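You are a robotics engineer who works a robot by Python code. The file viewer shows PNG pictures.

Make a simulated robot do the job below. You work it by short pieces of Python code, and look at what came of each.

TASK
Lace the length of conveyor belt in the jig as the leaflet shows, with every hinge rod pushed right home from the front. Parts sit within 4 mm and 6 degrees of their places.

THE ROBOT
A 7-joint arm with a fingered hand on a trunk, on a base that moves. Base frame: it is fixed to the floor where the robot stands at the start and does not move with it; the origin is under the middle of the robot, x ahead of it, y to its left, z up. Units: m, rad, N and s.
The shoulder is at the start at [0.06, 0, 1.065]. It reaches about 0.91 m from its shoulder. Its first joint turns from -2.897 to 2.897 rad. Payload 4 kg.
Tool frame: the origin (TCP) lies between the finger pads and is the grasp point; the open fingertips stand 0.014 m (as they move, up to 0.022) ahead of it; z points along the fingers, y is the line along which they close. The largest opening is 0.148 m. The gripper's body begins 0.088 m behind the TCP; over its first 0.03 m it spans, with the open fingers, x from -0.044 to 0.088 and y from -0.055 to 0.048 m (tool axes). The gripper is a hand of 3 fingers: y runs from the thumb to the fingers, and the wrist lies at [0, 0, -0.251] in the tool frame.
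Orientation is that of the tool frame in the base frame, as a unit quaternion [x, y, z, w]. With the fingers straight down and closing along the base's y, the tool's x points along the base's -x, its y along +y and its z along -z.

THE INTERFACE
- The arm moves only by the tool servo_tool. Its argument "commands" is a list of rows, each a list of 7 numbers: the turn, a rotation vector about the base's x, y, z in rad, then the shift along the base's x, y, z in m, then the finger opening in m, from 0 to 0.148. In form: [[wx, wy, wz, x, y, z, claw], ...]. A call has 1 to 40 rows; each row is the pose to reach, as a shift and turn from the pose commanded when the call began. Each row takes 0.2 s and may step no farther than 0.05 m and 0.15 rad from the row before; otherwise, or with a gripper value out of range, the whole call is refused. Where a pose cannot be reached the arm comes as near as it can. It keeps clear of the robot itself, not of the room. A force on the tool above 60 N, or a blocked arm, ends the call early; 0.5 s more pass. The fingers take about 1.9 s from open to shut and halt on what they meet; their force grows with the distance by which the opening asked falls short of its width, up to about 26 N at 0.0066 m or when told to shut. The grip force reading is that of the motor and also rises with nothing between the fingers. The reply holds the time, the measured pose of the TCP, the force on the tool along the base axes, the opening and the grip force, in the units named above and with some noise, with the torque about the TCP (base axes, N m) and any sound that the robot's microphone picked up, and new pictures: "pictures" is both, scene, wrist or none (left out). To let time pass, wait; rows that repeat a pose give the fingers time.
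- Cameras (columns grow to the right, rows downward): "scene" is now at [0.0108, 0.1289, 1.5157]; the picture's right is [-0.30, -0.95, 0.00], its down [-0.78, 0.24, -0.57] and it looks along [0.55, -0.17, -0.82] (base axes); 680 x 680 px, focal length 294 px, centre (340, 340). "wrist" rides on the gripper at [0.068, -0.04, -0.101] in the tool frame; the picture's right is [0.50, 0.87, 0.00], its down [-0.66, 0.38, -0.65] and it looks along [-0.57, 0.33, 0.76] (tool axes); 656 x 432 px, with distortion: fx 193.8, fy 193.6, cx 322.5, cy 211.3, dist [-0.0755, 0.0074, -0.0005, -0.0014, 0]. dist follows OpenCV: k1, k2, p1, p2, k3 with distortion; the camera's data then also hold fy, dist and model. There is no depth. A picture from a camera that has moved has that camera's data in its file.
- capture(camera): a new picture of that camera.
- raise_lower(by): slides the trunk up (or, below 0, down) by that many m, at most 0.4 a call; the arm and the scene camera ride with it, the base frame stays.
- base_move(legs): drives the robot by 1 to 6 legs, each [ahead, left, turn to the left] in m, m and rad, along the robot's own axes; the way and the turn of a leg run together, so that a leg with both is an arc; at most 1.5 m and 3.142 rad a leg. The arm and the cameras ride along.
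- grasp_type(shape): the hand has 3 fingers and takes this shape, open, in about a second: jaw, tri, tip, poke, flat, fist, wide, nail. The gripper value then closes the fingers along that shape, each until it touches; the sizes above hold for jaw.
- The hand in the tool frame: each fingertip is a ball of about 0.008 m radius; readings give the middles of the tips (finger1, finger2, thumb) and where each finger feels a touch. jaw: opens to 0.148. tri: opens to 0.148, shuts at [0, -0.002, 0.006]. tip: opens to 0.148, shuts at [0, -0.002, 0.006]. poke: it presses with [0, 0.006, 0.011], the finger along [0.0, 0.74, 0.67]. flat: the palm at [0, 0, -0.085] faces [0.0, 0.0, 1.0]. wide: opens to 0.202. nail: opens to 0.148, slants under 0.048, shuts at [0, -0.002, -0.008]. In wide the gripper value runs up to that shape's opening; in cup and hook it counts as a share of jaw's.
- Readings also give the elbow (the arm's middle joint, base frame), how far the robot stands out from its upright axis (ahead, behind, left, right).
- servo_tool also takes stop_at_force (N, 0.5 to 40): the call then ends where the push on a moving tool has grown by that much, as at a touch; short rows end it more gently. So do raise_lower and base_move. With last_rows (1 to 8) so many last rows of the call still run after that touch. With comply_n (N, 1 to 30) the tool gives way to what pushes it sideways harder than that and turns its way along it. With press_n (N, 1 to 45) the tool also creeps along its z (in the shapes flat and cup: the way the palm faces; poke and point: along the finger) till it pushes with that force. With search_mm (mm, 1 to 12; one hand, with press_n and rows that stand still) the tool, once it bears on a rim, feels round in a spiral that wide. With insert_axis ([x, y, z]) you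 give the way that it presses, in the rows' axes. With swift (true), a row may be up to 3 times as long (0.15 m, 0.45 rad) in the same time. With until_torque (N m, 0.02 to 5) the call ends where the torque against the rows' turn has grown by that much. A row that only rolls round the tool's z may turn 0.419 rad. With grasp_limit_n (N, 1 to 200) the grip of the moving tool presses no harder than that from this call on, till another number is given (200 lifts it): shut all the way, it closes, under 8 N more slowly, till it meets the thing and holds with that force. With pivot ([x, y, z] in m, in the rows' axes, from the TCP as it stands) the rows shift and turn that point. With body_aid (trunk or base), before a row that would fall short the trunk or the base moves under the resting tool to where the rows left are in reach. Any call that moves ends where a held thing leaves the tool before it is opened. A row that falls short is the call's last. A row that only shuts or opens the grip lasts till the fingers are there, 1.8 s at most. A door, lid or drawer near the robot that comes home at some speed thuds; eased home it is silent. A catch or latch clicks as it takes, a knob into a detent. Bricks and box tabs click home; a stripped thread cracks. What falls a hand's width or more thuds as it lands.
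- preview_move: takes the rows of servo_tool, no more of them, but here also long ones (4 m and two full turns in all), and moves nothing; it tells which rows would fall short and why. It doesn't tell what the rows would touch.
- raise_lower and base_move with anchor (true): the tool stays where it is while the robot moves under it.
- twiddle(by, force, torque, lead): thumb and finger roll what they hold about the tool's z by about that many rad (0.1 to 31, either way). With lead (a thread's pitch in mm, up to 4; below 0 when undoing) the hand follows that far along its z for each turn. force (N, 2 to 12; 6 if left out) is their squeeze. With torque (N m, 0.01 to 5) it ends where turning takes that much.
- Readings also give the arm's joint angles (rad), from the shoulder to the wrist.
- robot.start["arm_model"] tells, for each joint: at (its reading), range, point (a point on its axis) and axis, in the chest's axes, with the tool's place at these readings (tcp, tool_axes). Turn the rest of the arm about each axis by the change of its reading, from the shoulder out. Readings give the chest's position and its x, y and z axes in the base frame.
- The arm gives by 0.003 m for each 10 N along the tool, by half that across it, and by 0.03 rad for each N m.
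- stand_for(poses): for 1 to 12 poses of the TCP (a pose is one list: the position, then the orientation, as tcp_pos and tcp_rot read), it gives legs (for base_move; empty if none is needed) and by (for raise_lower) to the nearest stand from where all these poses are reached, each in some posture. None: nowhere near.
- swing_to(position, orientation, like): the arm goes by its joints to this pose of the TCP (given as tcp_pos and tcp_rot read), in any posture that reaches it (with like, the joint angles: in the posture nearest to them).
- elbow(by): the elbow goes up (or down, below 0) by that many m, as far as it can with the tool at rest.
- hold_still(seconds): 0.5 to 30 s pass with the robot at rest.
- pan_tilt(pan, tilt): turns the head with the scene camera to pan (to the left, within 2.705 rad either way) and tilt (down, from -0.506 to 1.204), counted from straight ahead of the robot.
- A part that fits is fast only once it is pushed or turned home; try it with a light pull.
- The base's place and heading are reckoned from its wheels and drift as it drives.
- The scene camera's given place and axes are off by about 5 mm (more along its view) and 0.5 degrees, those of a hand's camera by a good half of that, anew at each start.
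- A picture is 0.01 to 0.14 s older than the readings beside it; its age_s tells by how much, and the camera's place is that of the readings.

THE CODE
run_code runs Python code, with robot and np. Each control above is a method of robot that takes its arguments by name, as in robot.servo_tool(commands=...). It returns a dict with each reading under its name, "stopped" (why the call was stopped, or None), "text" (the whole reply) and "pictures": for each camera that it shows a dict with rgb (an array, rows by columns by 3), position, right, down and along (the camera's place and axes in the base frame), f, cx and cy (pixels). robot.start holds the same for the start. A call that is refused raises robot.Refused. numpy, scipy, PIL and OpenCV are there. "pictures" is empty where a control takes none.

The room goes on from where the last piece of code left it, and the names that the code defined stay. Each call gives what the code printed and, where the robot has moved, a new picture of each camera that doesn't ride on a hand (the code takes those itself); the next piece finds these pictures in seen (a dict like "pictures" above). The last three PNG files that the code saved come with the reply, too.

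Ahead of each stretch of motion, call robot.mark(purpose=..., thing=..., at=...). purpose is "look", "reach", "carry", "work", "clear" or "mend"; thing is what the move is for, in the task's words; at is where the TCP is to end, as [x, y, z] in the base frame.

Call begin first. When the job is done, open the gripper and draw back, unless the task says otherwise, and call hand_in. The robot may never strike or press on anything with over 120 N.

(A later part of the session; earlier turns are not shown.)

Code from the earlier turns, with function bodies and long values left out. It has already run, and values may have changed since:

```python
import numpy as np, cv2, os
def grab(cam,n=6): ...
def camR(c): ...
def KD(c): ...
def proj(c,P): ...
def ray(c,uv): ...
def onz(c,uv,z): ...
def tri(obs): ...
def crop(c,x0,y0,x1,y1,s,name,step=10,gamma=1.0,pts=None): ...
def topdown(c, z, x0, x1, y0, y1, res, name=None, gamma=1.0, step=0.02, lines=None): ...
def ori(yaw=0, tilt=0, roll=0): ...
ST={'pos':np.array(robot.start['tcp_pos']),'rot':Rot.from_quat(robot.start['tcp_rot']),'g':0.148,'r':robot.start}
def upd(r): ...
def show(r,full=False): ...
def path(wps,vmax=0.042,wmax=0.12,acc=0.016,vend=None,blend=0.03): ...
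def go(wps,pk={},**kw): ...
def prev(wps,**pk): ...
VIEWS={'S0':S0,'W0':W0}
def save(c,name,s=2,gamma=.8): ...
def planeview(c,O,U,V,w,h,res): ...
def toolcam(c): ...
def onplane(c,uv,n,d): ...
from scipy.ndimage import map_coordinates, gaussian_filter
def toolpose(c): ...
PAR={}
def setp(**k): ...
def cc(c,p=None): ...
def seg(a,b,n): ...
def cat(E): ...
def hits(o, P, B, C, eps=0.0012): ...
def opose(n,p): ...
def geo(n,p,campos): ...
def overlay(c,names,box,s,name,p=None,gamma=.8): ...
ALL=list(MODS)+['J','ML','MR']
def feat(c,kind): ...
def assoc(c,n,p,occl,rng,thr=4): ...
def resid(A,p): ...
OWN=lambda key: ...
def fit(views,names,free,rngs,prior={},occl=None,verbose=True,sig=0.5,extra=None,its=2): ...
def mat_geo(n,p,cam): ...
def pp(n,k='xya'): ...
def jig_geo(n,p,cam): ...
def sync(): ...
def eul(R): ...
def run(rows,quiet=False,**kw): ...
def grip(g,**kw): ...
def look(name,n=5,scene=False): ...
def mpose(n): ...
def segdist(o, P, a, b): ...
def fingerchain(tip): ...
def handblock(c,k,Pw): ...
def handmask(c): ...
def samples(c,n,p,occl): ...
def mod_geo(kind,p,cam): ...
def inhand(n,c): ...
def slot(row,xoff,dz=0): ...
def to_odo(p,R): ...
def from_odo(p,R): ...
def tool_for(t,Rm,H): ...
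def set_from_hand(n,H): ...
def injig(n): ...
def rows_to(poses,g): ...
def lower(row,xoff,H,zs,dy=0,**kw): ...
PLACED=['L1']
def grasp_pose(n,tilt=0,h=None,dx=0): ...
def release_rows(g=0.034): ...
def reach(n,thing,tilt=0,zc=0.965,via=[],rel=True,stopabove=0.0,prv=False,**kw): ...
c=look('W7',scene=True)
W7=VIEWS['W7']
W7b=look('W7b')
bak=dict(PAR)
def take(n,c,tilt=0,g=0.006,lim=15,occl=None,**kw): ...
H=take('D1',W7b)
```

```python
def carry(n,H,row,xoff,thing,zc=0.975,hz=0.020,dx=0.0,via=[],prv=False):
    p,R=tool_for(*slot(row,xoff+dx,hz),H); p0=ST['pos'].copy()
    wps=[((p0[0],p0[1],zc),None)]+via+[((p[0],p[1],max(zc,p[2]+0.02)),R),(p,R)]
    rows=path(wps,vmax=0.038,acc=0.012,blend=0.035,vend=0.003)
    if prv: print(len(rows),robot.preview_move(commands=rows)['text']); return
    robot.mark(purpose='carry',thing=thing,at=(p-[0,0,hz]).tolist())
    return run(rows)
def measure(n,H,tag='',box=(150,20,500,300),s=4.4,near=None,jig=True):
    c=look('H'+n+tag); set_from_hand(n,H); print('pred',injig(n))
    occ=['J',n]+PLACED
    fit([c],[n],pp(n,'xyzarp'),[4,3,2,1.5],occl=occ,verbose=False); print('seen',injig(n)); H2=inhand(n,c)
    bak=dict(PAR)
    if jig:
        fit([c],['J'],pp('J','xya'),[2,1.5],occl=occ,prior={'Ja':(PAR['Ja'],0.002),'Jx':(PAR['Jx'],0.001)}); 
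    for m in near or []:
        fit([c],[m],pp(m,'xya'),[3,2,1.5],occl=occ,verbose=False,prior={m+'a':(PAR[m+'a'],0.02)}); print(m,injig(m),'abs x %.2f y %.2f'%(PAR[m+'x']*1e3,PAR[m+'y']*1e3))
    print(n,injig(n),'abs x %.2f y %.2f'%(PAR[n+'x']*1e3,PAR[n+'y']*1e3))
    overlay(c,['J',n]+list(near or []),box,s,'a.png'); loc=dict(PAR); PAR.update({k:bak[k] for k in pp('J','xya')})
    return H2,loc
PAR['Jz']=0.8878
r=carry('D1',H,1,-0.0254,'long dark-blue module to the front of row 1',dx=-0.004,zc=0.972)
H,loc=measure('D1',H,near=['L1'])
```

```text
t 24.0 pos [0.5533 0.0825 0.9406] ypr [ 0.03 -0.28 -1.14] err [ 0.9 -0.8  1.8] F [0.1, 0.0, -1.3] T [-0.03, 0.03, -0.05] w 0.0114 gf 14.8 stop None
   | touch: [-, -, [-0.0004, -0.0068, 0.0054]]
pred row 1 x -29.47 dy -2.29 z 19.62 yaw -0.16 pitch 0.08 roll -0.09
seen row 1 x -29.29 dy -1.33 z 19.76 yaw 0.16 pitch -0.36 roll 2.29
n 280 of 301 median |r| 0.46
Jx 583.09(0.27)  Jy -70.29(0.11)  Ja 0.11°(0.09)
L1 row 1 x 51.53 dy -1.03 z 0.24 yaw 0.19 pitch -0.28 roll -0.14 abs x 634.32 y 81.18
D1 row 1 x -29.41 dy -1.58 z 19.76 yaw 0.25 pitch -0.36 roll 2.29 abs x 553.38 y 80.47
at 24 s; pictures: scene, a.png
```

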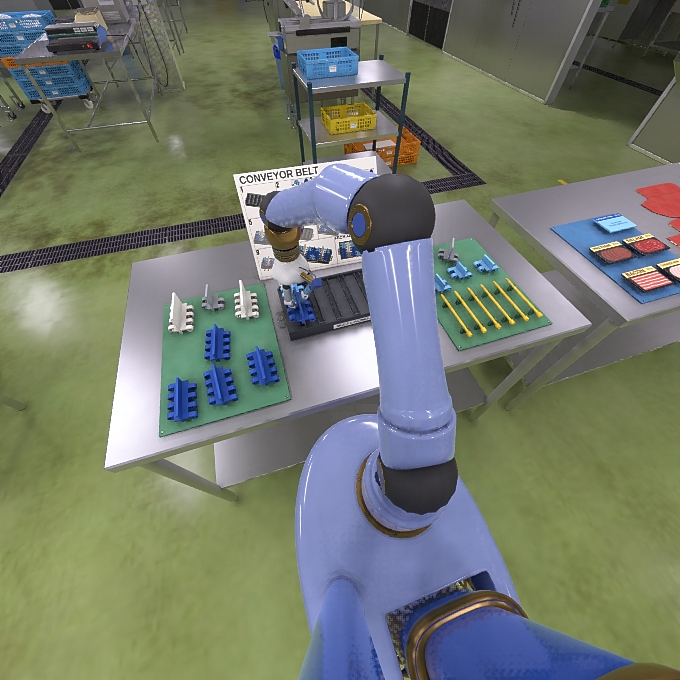

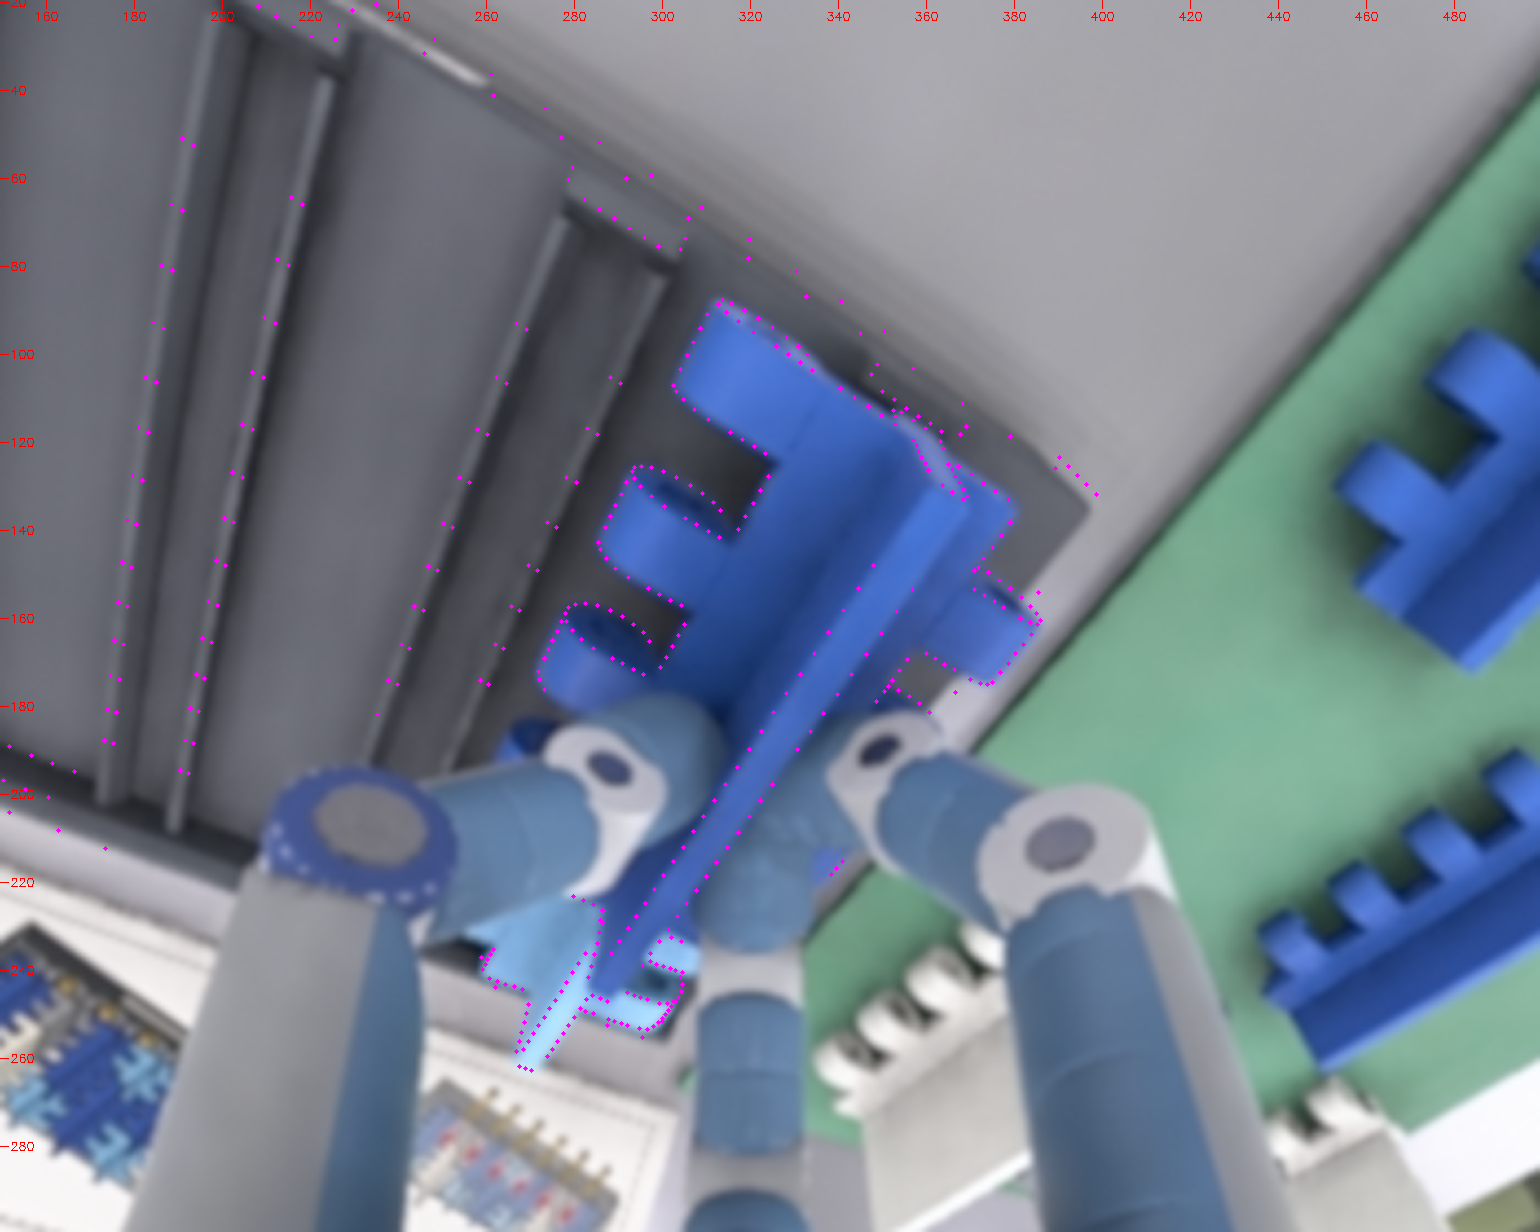

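```python
def seat(n,H,row,xoff,dy=0,zs=[0.016,0.0125,0.0095,0.0065,0.004,0.002,0.0005,-0.001,-0.002],F=4,near=None,tag='s'):
    robot.mark(purpose='carry',thing='module into its slot',at=tool_for(*slot(row,xoff,0),H)[0].tolist())
    r=lower(row,xoff,H,zs,dy=dy,stop_at_force=F)
    return measure(n,H,tag,near=near)
H2,loc=seat('D1',H,1,-0.0252,dy=-0.0002,near=['L1'])
```

```text
t 26.4 pos [0.5571 0.0847 0.9217] ypr [-0.26 -2.62 -1.19] err [0. 0. 0.] F [0.4, -0.4, 0.8] T [0.02, 0.0, -0.02] w 0.0115 gf 14.6 stop stopped in row 9: the force on the tool changed by as much as was asked; the commanded pose now lies on the row's line, as far along as the tool got
   | touch: [-, -, [0.0001, -0.0077, 0.0047]]
   | stopped in row 9: the force on the tool changed by as much as was asked; the commanded pose now lies on the row's line, as far along as the tool got
pred row 1 x -25.55 dy -0.56 z 0.99 yaw -0.11 pitch -0.30 roll -0.06
seen row 1 x -25.31 dy -0.97 z 1.92 yaw -0.14 pitch -1.30 roll -0.11
n 231 of 286 median |r| 0.66
Jx 583.85(0.19)  Jy -70.32(0.16)  Ja 0.22°(0.08)
L1 row 1 x 52.75 dy -1.52 z 0.24 yaw -0.01 pitch -0.28 roll -0.14 abs x 636.02 y 80.76
D1 row 1 x -25.90 dy -1.14 z 1.92 yaw -0.16 pitch -1.30 roll -0.11 abs x 557.36 y 80.84
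at 26 s; pictures: scene, a.png
```

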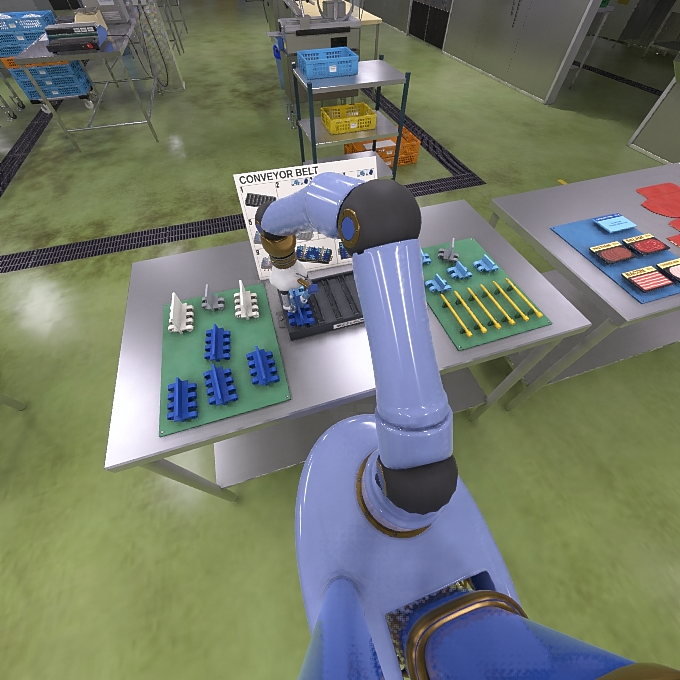

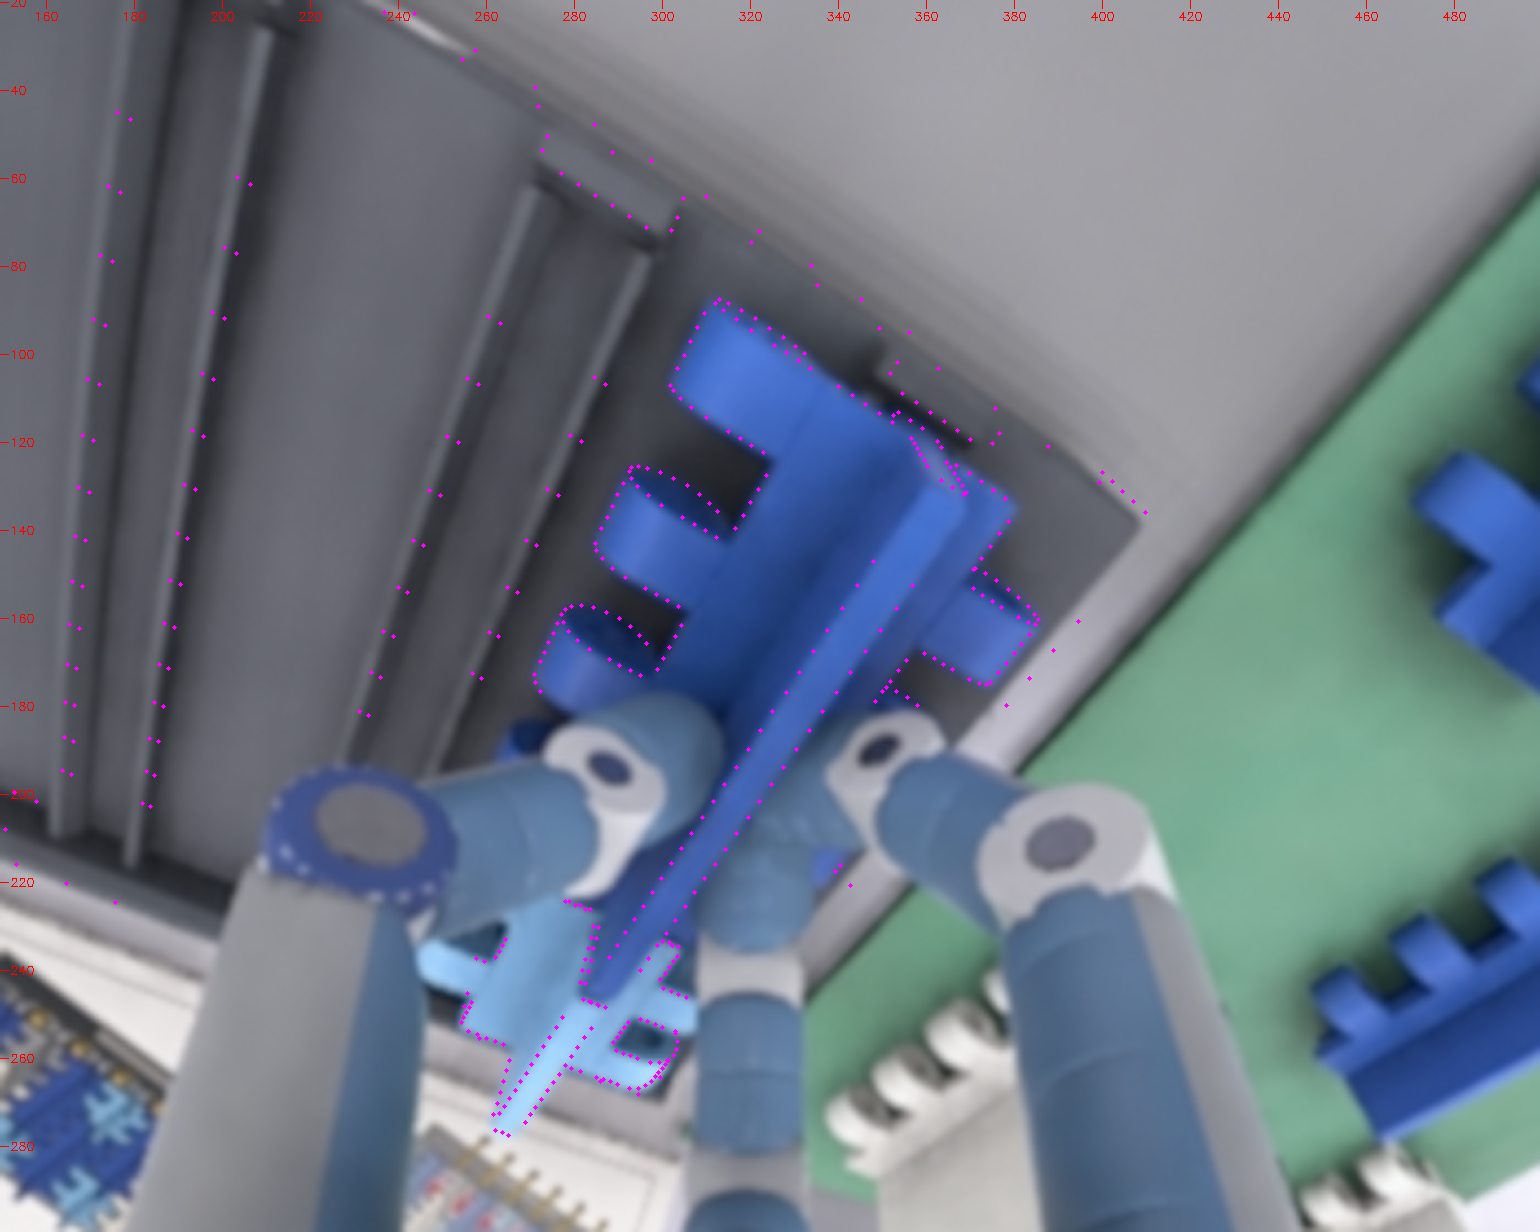

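```python
def jig_geo(n,p,cam):
    w,f,b=p['jw'],p['jf'],p['jb']; bb=b+p['jbt']; bh=p['jbh']; h=p['jh']; E=[]
    B=[((-f,-w,-h),(bb,w,0)),((b,-w,0),(bb,w,p['jbz'])),((b+0.003,-w,0),(bb,w,bh))]
    for i in range(7):
        y=(3-i)*p['P']; sf=p['jsf']
        for s in (1,-1):
            e=seg((-sf*1.15,y+s*p['jrc'],p['jrh']),(b*1.15,y+s*p['jrc'],p['jrh']),20)
            if s*(cam[1]-y)<-0.25*cam[2]: e=(e[0]*[1,1,0]-[0,0,0.01],e[1])   # seen from the inside: no clean ridge
            E.append(e)
    E+=[seg((-f,-w*1.2,0),(-f,w*1.2,0),36),seg((bb,-w*1.2,bh),(bb,w*1.2,bh),48)]
    for s in (1,-1):
        E+=[seg((-f,s*w,0),(b,s*w,0),20)]
    for i in range(8):
        y=(3.5-i)*p['P']; E+=[seg((b,y-0.014,0),(b,y+0.014,0),6)]
    for i in range(7):
        y=(3-i)*p['P']; sf=p['jsf']; ro=p['jro']
        for s in (1,-1): B.append(((-sf,y+min(s*ro,s*p['jri']),0),(b,y+max(s*ro,s*p['jri']),p['jrh'])))
        E.append(seg((-sf,y-ro,p['jsh']),(-sf,y+ro,p['jsh']),8)); B.append(((-sf-p['jst'],y-ro,0),(-sf,y+ro,p['jsh'])))
    return (*cat(E),B,[])
setp(jrc=0.008)
def assoc(c,n,p,occl,rng,thr=4):
    uv,nr,vis=samples(c,n,p,occl); idx=np.where(vis)[0]
    if len(idx)==0: return None
    f=feat(c,{'M':'mat','J':'jig','R':'rod'}.get(n[0],'mod')); uv=uv[idx];nr=nr[idx]; tg=np.c_[nr[:,1],-nr[:,0]]
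    st=0.25; s=np.arange(-rng-4,rng+4.01,st); prof=0
    for o in (-0.8,0,0.8):
        X=uv[:,None,:]+s[None,:,None]*nr[:,None,:]+o*tg[:,None,:]
        prof=prof+np.stack([map_coordinates(f[...,k],[X[...,1],X[...,0]],order=1,mode='nearest') for k in range(f.shape[2])],-1)/3
    g=gaussian_filter(prof,(0,2.4,0),order=(0,1,0),mode='nearest')/st; g=np.linalg.norm(g,axis=2)
    if n=='J':
        rd=idx<280; g0=gaussian_filter(prof[...,0],(0,5),mode='nearest'); g[rd]=(-np.gradient(np.gradient(g0,st,axis=1),st,axis=1)*1.5)[rd].clip(0)
    pk=np.zeros_like(g,bool); pk[:,1:-1]=(g[:,1:-1]>g[:,:-2])&(g[:,1:-1]>=g[:,2:]); pk&=(np.abs(s)<=rng)[None]
    sc=np.where(pk&(g>thr),np.sqrt(g)*np.exp(-0.5*(s/(0.6*rng))**2),0); j=sc.argmax(1); ar=np.arange(len(j)); ok=sc[ar,j]>0
    j=np.clip(j,1,len(s)-2); a,b,d=g[ar,j-1],g[ar,j],g[ar,j+1]; off=s[j]+st*0.5*(a-d)/np.minimum(a-2*b+d,-1e-6)
    return dict(c=c,n=n,idx=idx[ok],tgt=(uv+off[:,None]*nr)[ok],nr=nr[ok],w=np.minimum(1,b[ok]/15)**.5*c.get('wt',1.0),nv=len(idx))
bak=dict(PAR)
for nm in ['W1','W2','W5','W6','HD1','HD1s']:
    PAR.update(bak); print(nm,end=' '); c=VIEWS[nm]
    fit([c],['J'],pp('J','xyza')+['jrc','jw'],[4,3,2,1.5],prior={'jw':(0.194,0.002),'jrc':(0.008,0.0003)},occl=['J']+(['L1','D1'] if nm[0]=='H' else ['L1']))
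overlay(c,['J'],(100,0,450,280),4.4,'a.png',gamma=.6)
PAR.update(bak)
for tl in (22,25,28): reach('W1','',tilt=tl,prv=True)
```

```text
W1 n 309 of 312 median |r| 0.20
Jx 582.96(0.19)  Jy -69.74(0.14)  Jz 889.35(0.30)  Ja 0.19°(0.11)  jrc 7.88(0.13)  jw 193.97(0.41)
W2 n 99 of 100 median |r| 0.06
Jx 582.37(0.86)  Jy -69.75(0.66)  Jz 887.57(0.66)  Ja -0.01°(0.22)  jrc 7.98(0.30)  jw 194.76(0.54)
W5 n 144 of 146 median |r| 0.08
Jx 583.05(0.32)  Jy -70.72(0.13)  Jz 887.09(0.34)  Ja 0.09°(0.17)  jrc 7.98(0.12)  jw 194.17(0.39)
W6 n 130 of 133 median |r| 0.09
Jx 582.92(0.32)  Jy -71.06(0.12)  Jz 886.80(0.31)  Ja 0.07°(0.18)  jrc 7.98(0.11)  jw 194.08(0.39)
HD1 n 158 of 166 median |r| 0.13
Jx 583.44(0.26)  Jy -70.80(0.20)  Jz 887.07(0.29)  Ja -0.14°(0.13)  jrc 8.01(0.16)  jw 193.92(1.03)
HD1s n 148 of 156 median |r| 0.15
Jx 583.44(0.26)  Jy -71.55(0.20)  Jz 888.43(0.26)  Ja 0.03°(0.13)  jrc 8.00(0.15)  jw 193.84(0.68)
14 every row is in reach
fingertips at the last pose, as now bent (base frame): [[0.657, 0.42, 0.906], [0.667, 0.42, 0.91], [0.662, 0.403, 0.906]]
14 every row is in reach
fingertips at the last pose, as now bent (base frame): [[0.657, 0.421, 0.905], [0.667, 0.42, 0.91], [0.662, 0.403, 0.906]]
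14 every row is in reach
fingertips at the last pose, as now bent (base frame): [[0.657, 0.421, 0.905], [0.666, 0.42, 0.91], [0.662, 0.403, 0.906]]
at 26 s; pictures: scene, a.png
```

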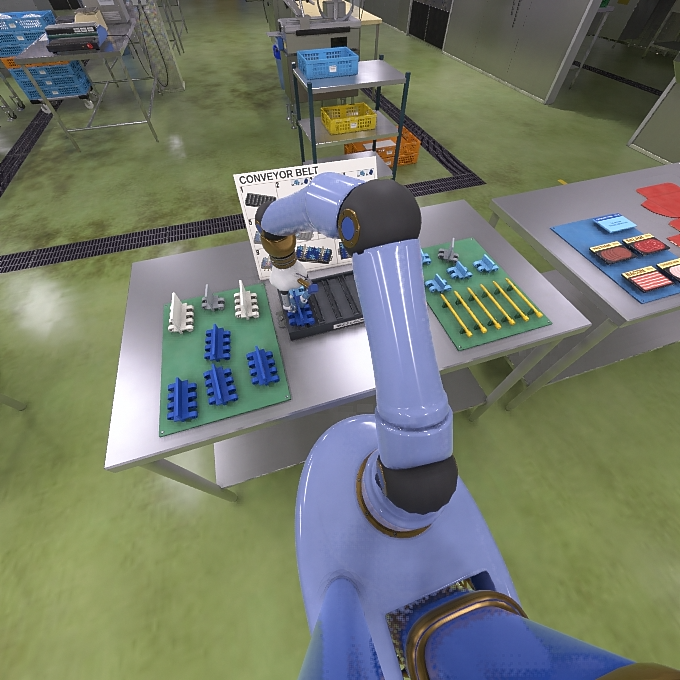

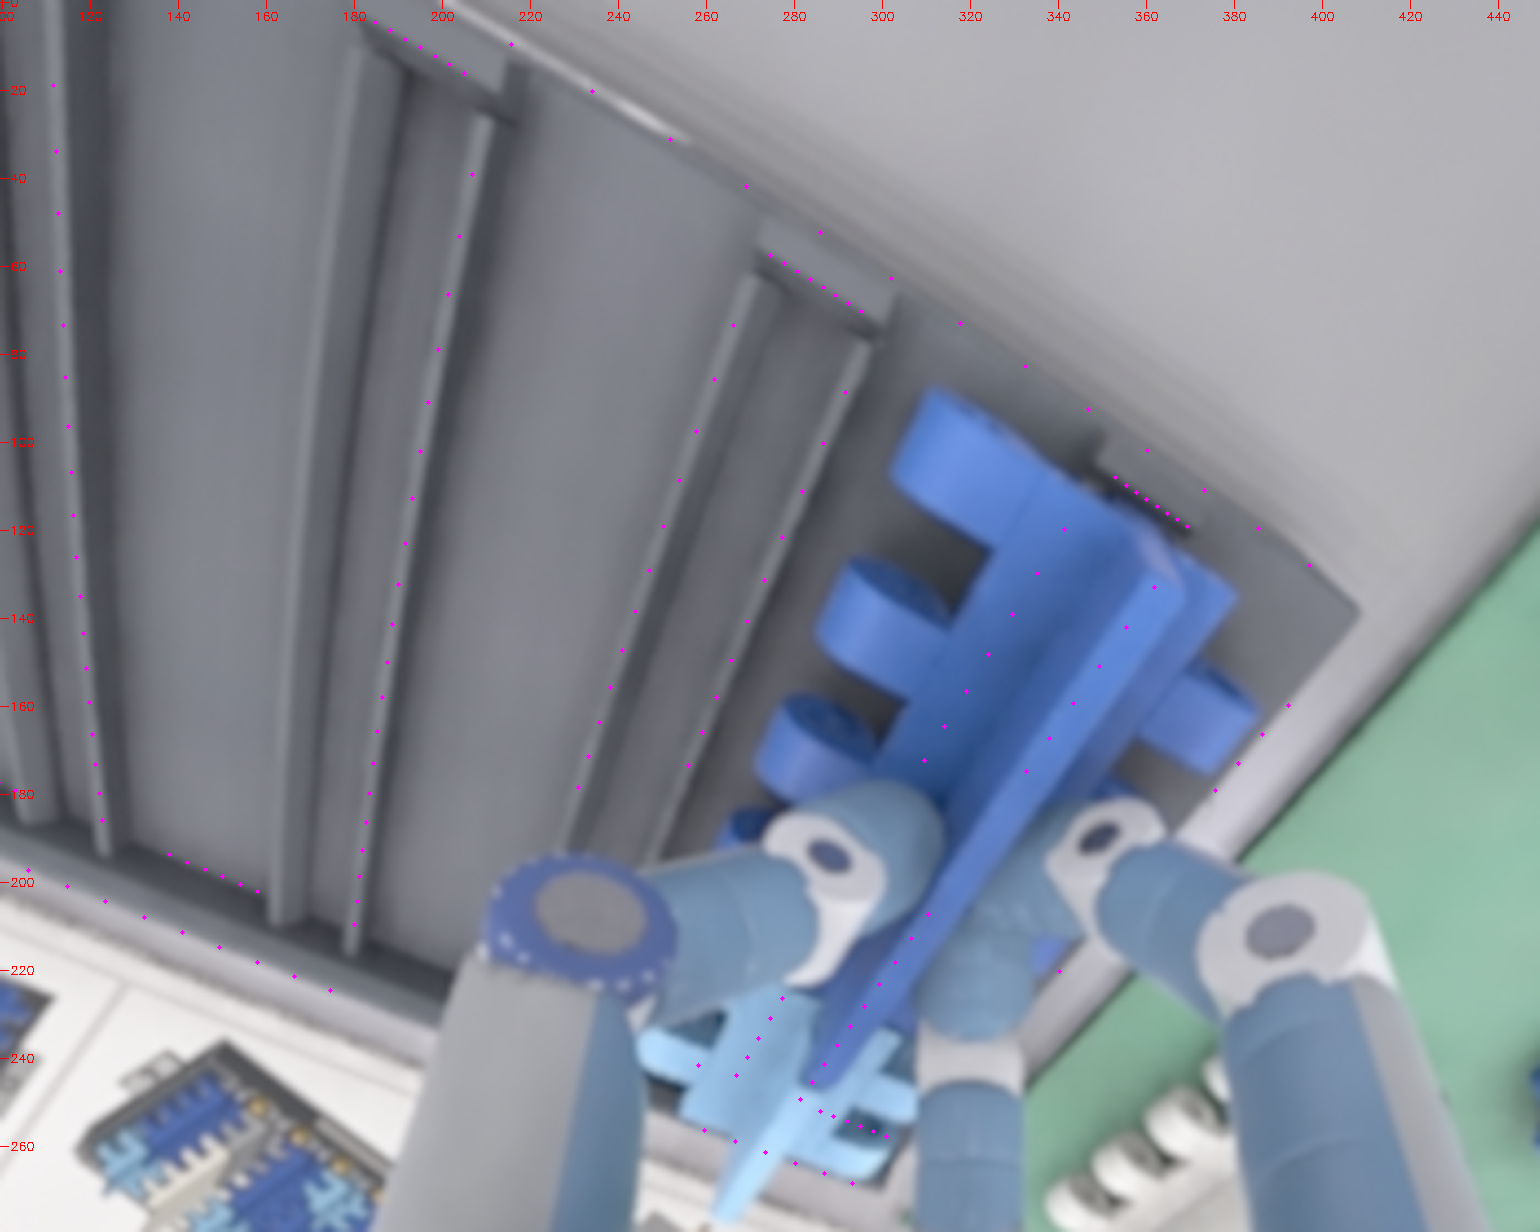

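```python
setp(jrc=0.008,jw=0.194,Jx=0.5831,Jy=-0.0708,Jz=0.8877,Ja=np.radians(0.1))
JG={k:PAR[k] for k in pp('J','xyza')}
def put(n,row,xoff):
    t,R=slot(row,xoff); setp(**{n+'x':t[0],n+'y':t[1],n+'z':t[2]-PAR['zm'],n+'a':PAR['Ja'],n+'r':0.,n+'p':0.})
SEAT={'L1':(1,0.0512),'D1':(1,-0.0252)}
def reseat():
    for m,(row,x) in SEAT.items(): put(m,row,x)
reseat(); PLACED=list(SEAT)
def measure(n,H,tag='',box=(150,20,500,300),s=4.4,near=None,c=None):
    c=c or look('H'+n+tag); PAR.update(JG); reseat(); set_from_hand(n,H)
    occ=['J',n]+list(SEAT)
    fit([c],[n],pp(n,'xyzarp'),[4,3,2,1.5],occl=occ,verbose=False); H2=inhand(n,c)
    pri={'Ja':(JG['Ja'],0.003),'Jx':(JG['Jx'],0.001),'Jy':(JG['Jy'],0.001),'Jz':(JG['Jz'],0.001)}
    fit([c],['J'],pp('J','xyza'),[3,2,1.5],occl=occ,prior=pri); reseat()
    for m in near or []:
        A=fit([c],[m],pp(m,'xya'),[3,2,1.5],occl=occ,verbose=False,prior={m+'a':(PAR[m+'a'],0.01),m+'x':(PAR[m+'x'],0.002),m+'y':(PAR[m+'y'],0.001)}); print('  ',m,injig(m),'n',len(A[0]['idx']) if A else 0)
    print('held',n,injig(n))
    overlay(c,['J',n]+list(near or []),box,s,'a.png')
    return H2
r=reach('W1','long white module for row 2',tilt=25,zc=0.975)
c=look('W8',scene=True); overlay(c,['W1','G1'],(150,0,500,340),4,'a.png')
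overlay(VIEWS['SW8'],['L1','D1'],(265,260,345,345),11,'b.png'); print(ST['r']['joint angles'],ST['r']['trunk travel left (down, up)'])
```

```text
t 31.5 pos [0.6605 0.4151 0.9094] ypr [-2.52  0.31 24.76] err [-0.6  1.3 -1.4] F [0.7, 0.1, 0.5] T [-0.01, 0.0, -0.01] w 0.039 gf 0.2 stop None
miss [-0.6  1.3 -1.4] [ 0.17  0.31 -0.24]
[-0.627, 1.178, 0.262, 0.59, -0.59, 1.108, -0.641] [-0.5, 0.09]
at 32 s; pictures: scene, a.png, b.png
```

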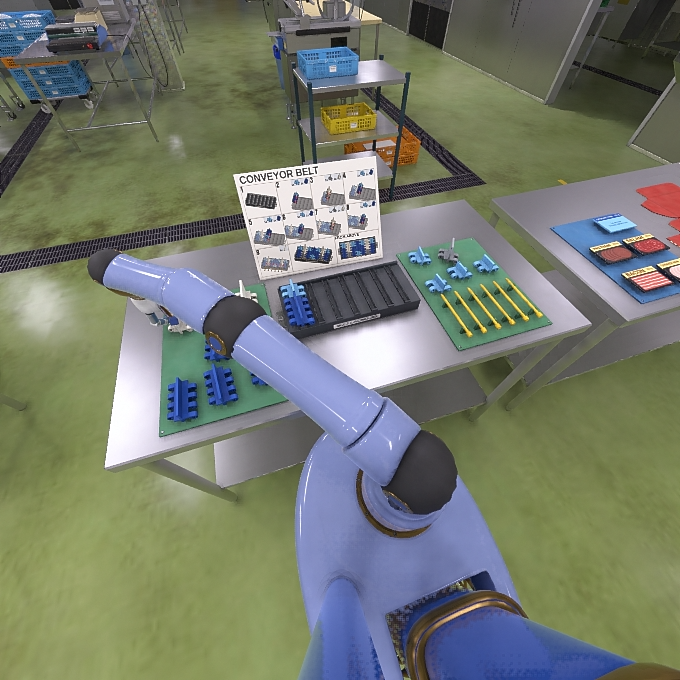

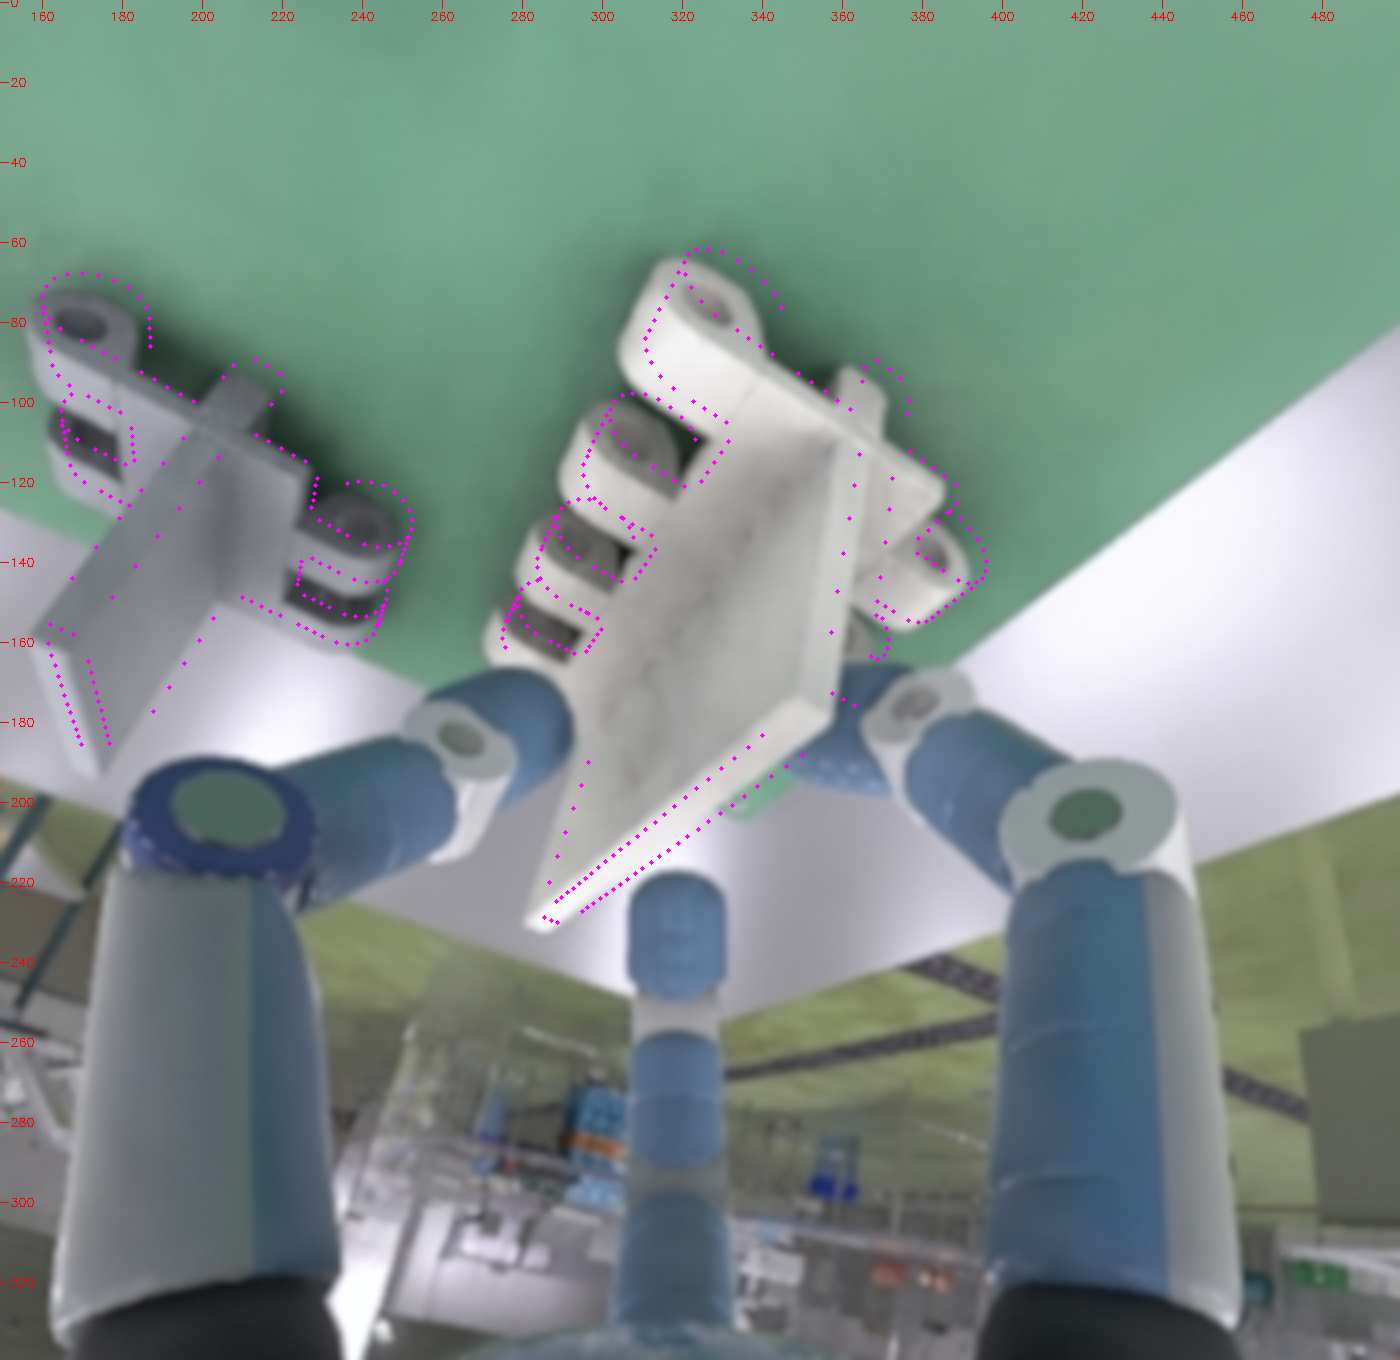

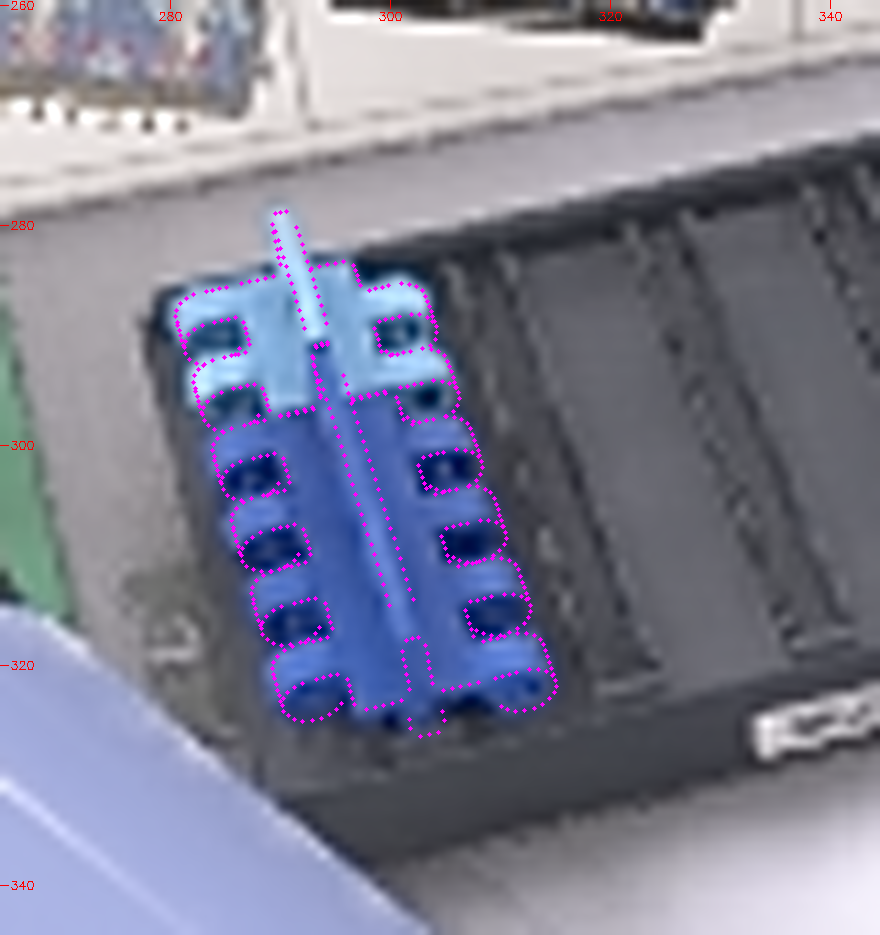

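```python
def take(n,c,tilt=0,g=0.0,lim=15,occl=None,**kw):
    b=dict(PAR)
    fit([c],[n],pp(n,'xyza'),[7,5,4,3,2,1.5],occl=occl or [n],verbose=False,prior={n+'z':(0,0.002)})
    print('moved',[round(float(PAR[k]-b[k])*1e3,2) for k in pp(n,'xyz')],np.degrees(PAR[n+'a']-b[n+'a']))
    overlay(c,[n],(220,40,440,300),4,'b.png')
    p,R=grasp_pose(n,tilt,**kw); d=p-ST['pos']; print('corr',np.round(d*1e3,1),np.round(eul(R)-eul(ST['rot']),2))
    assert np.linalg.norm(d)<0.008 and abs(eul(R)[0]-eul(ST['rot'])[0])<7
    robot.mark(purpose='reach',thing='module: close on its rib',at=p.tolist())
    a=rows_to([(p,R)],0.030)[0]; b=a[:6]+[g]
    r=run([a,b],grasp_limit_n=lim); print(r['fingertips'])
    c=look('G'+n); fit([c],[n],pp(n,'xyzarp'),[4,3,2,1.5],occl=[n]); H=inhand(n,c)
    print('H',H[0],(ori(0,tilt)*H[1]).as_euler('ZYX',degrees=True)); overlay(c,[n],(220,40,440,300),4,'a.png'); return H
H=take('W1',VIEWS['W8'],tilt=25)
```

```text
moved [1.53, -2.86, 2.51] 0.07732211736002254
corr [ 2.1 -4.2  3.9] [-0.09 -0.31  0.24]
t 33.4 pos [0.6623 0.4113 0.9145] ypr [-2.43 -0.27 25.07] err [-0.8  1.7 -0.1] F [-0.6, 0.0, -0.5] T [0.01, -0.01, -0.02] w 0.0086 gf 4.2 stop None
   | touch: [[0.0081, -0.0012, 0.007], -, [-0.0003, -0.0086, 0.0062]]
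[[0.0078, 0.0051, 0.0068], [-0.0102, 0.0063, 0.0063], [0.0001, -0.0145, 0.0063]]
n 262 of 268 median |r| 0.22
W1x 664.25(0.39)  W1y 407.04(0.19)  W1z 3.56(0.44)  W1a -3.12°(0.23)  W1r 0.06°(0.32)  W1p -0.25°(0.35)
H [ 0.0218 -0.0039  0.0516] [-0.6896 -0.183   0.3279]
at 33 s; pictures: scene, b.png, a.png
```

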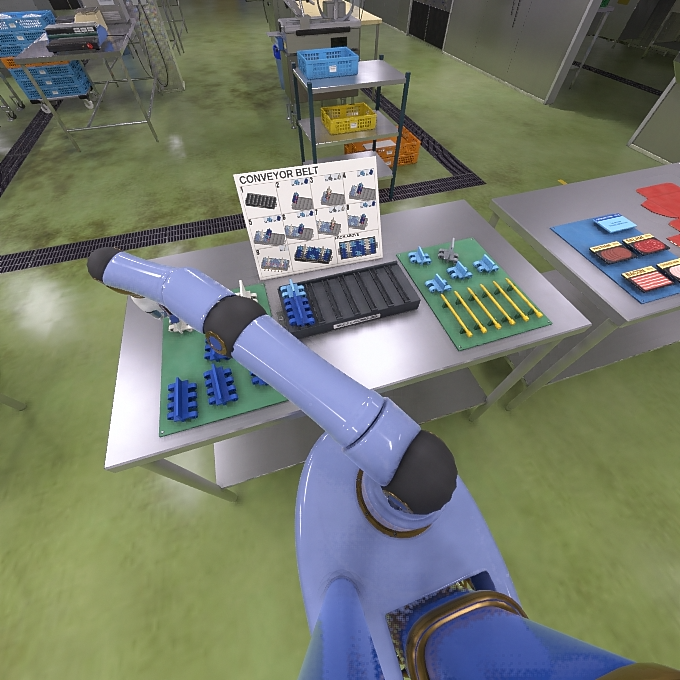

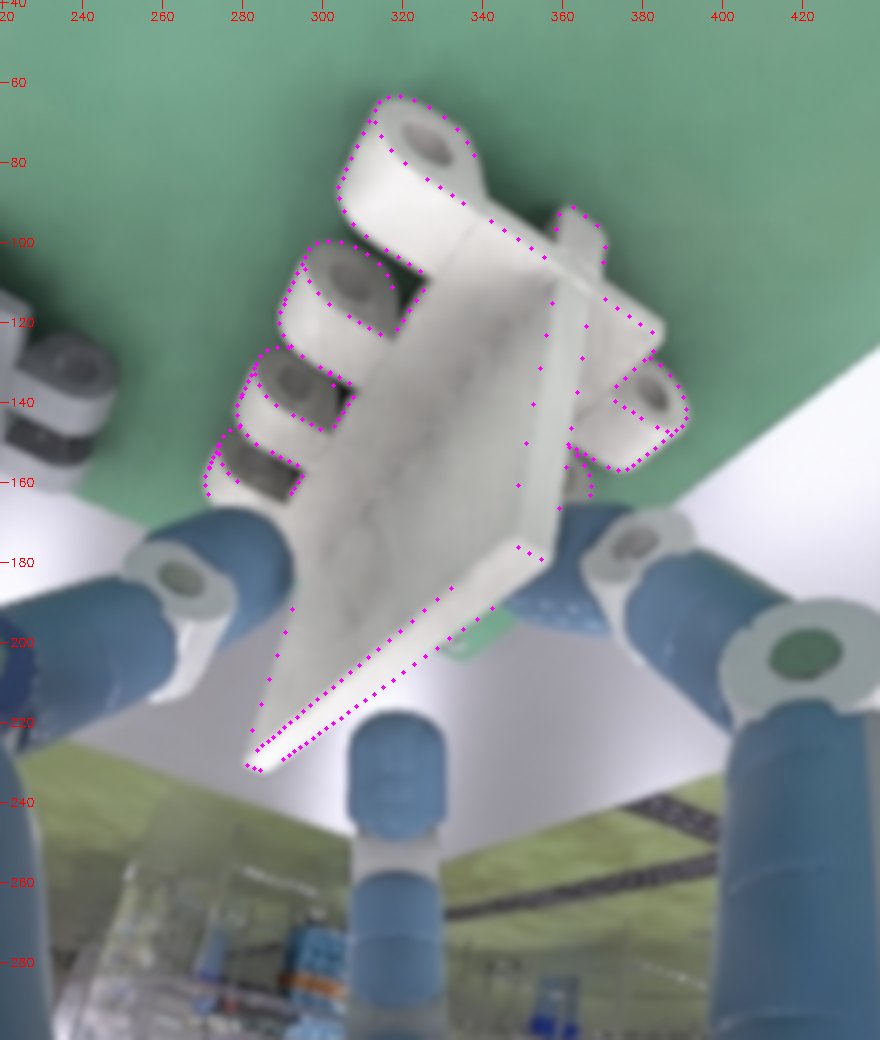

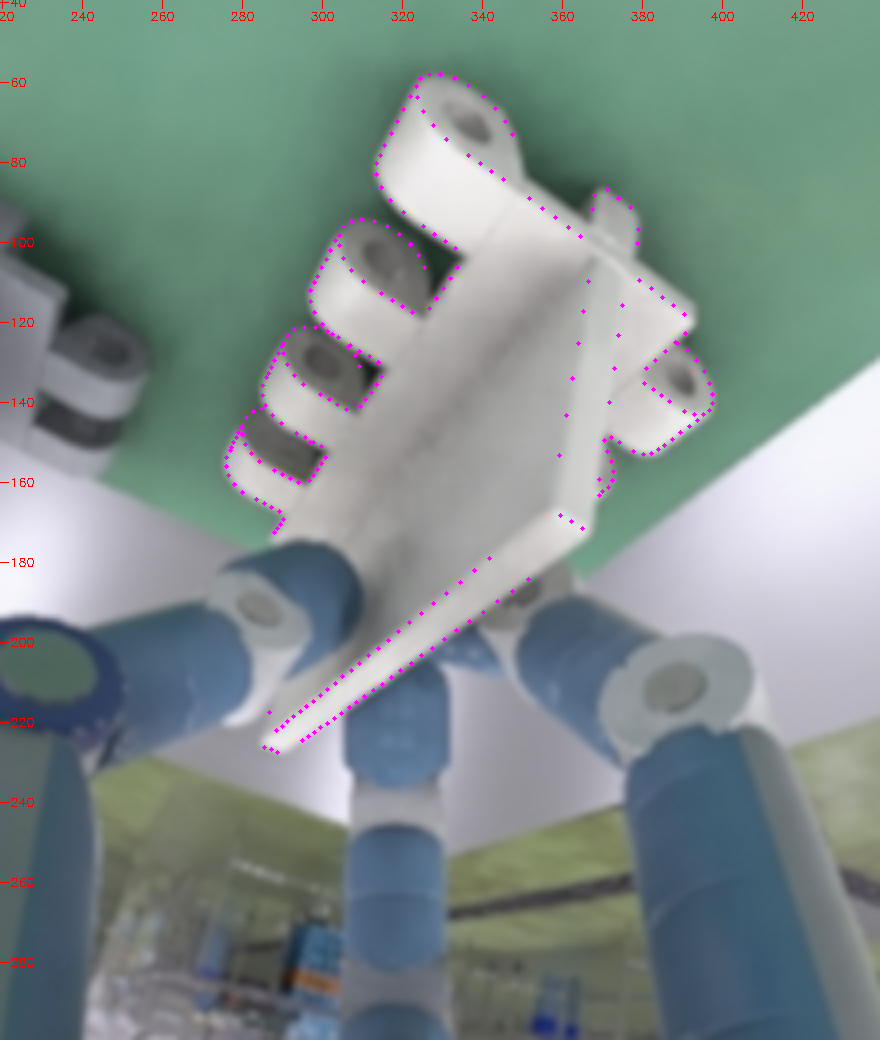

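```python
r=grip(0.0); print(r['fingertips'])
c=look('GW1b'); fit([c],['W1'],pp('W1','xyzarp'),[4,3,2,1.5],occl=['W1']); H=inhand('W1',c)
print('H',H[0],(ori(0,25)*H[1]).as_euler('ZYX',degrees=True))
carry('W1',H,2,0.0254,'',zc=1.0,hz=0.024,via=[((0.62,0.30,1.0),None)],prv=True)
```

```text
t 34.0 pos [0.6625 0.4112 0.9143] ypr [-2.44 -0.28 25.06] err [-0.6  1.5 -0.3] F [0.1, 0.2, -0.2] T [0.02, 0.0, -0.01] w 0.0091 gf 14.8 stop None
   | mean force: [0.13, -0.02, -0.1]
   | touch: [-, -, [0.0003, -0.0081, 0.0059]]
[[0.0054, 0.0046, 0.0046], [-0.0064, 0.0043, 0.0038], [0.0003, -0.0124, 0.0042]]
n 267 of 272 median |r| 0.25
W1x 664.16(0.39)  W1y 407.34(0.19)  W1z 4.36(0.42)  W1a -1.03°(0.21)  W1r 0.74°(0.28)  W1p -0.64°(0.35)
H [ 0.0217 -0.0035  0.0506] [ 1.4091 -0.5813  1.0248]
17 every row is in reach
fingertips at the last pose, as now bent (base frame): [[0.605, 0.039, 0.96], [0.615, 0.039, 0.966], [0.609, 0.022, 0.963]]
at 34 s; pictures: scene
```

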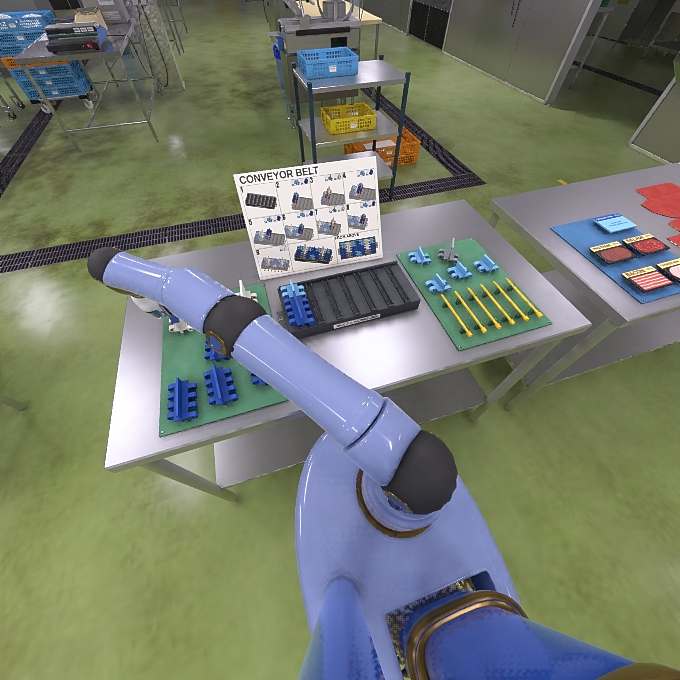

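```python
PAR.update(JG)
r=carry('W1',H,2,0.0256,'long white module to the back of row 2',zc=1.0,hz=0.022)
H=measure('W1',H,near=['D1','L1'],box=(150,0,550,280),s=3.9)
```

```text
t 37.7 pos [0.6083 0.0368 0.9635] ypr [-1.56 -0.98 24.49] err [ 0.2  2.9 -1.4] F [0.1, 0.2, -0.4] T [-0.01, -0.03, -0.01] w 0.009 gf 14.8 stop None
   | touch: [-, -, [-0.0001, -0.0077, 0.0058]]
n 148 of 157 median |r| 0.14
Jx 583.23(0.24)  Jy -70.58(0.13)  Jz 889.54(0.23)  Ja 0.17°(0.08)
   D1 row 1 x -26.17 dy 0.72 z 0.00 yaw 0.18 pitch 0.00 roll 0.00 n 252
   L1 row 1 x 51.27 dy 0.07 z 0.00 yaw 0.02 pitch 0.00 roll 0.00 n 14
held W1 row 2 x 28.07 dy 1.92 z 19.23 yaw -0.14 pitch -1.71 roll 1.08
at 38 s; pictures: scene, a.png
```

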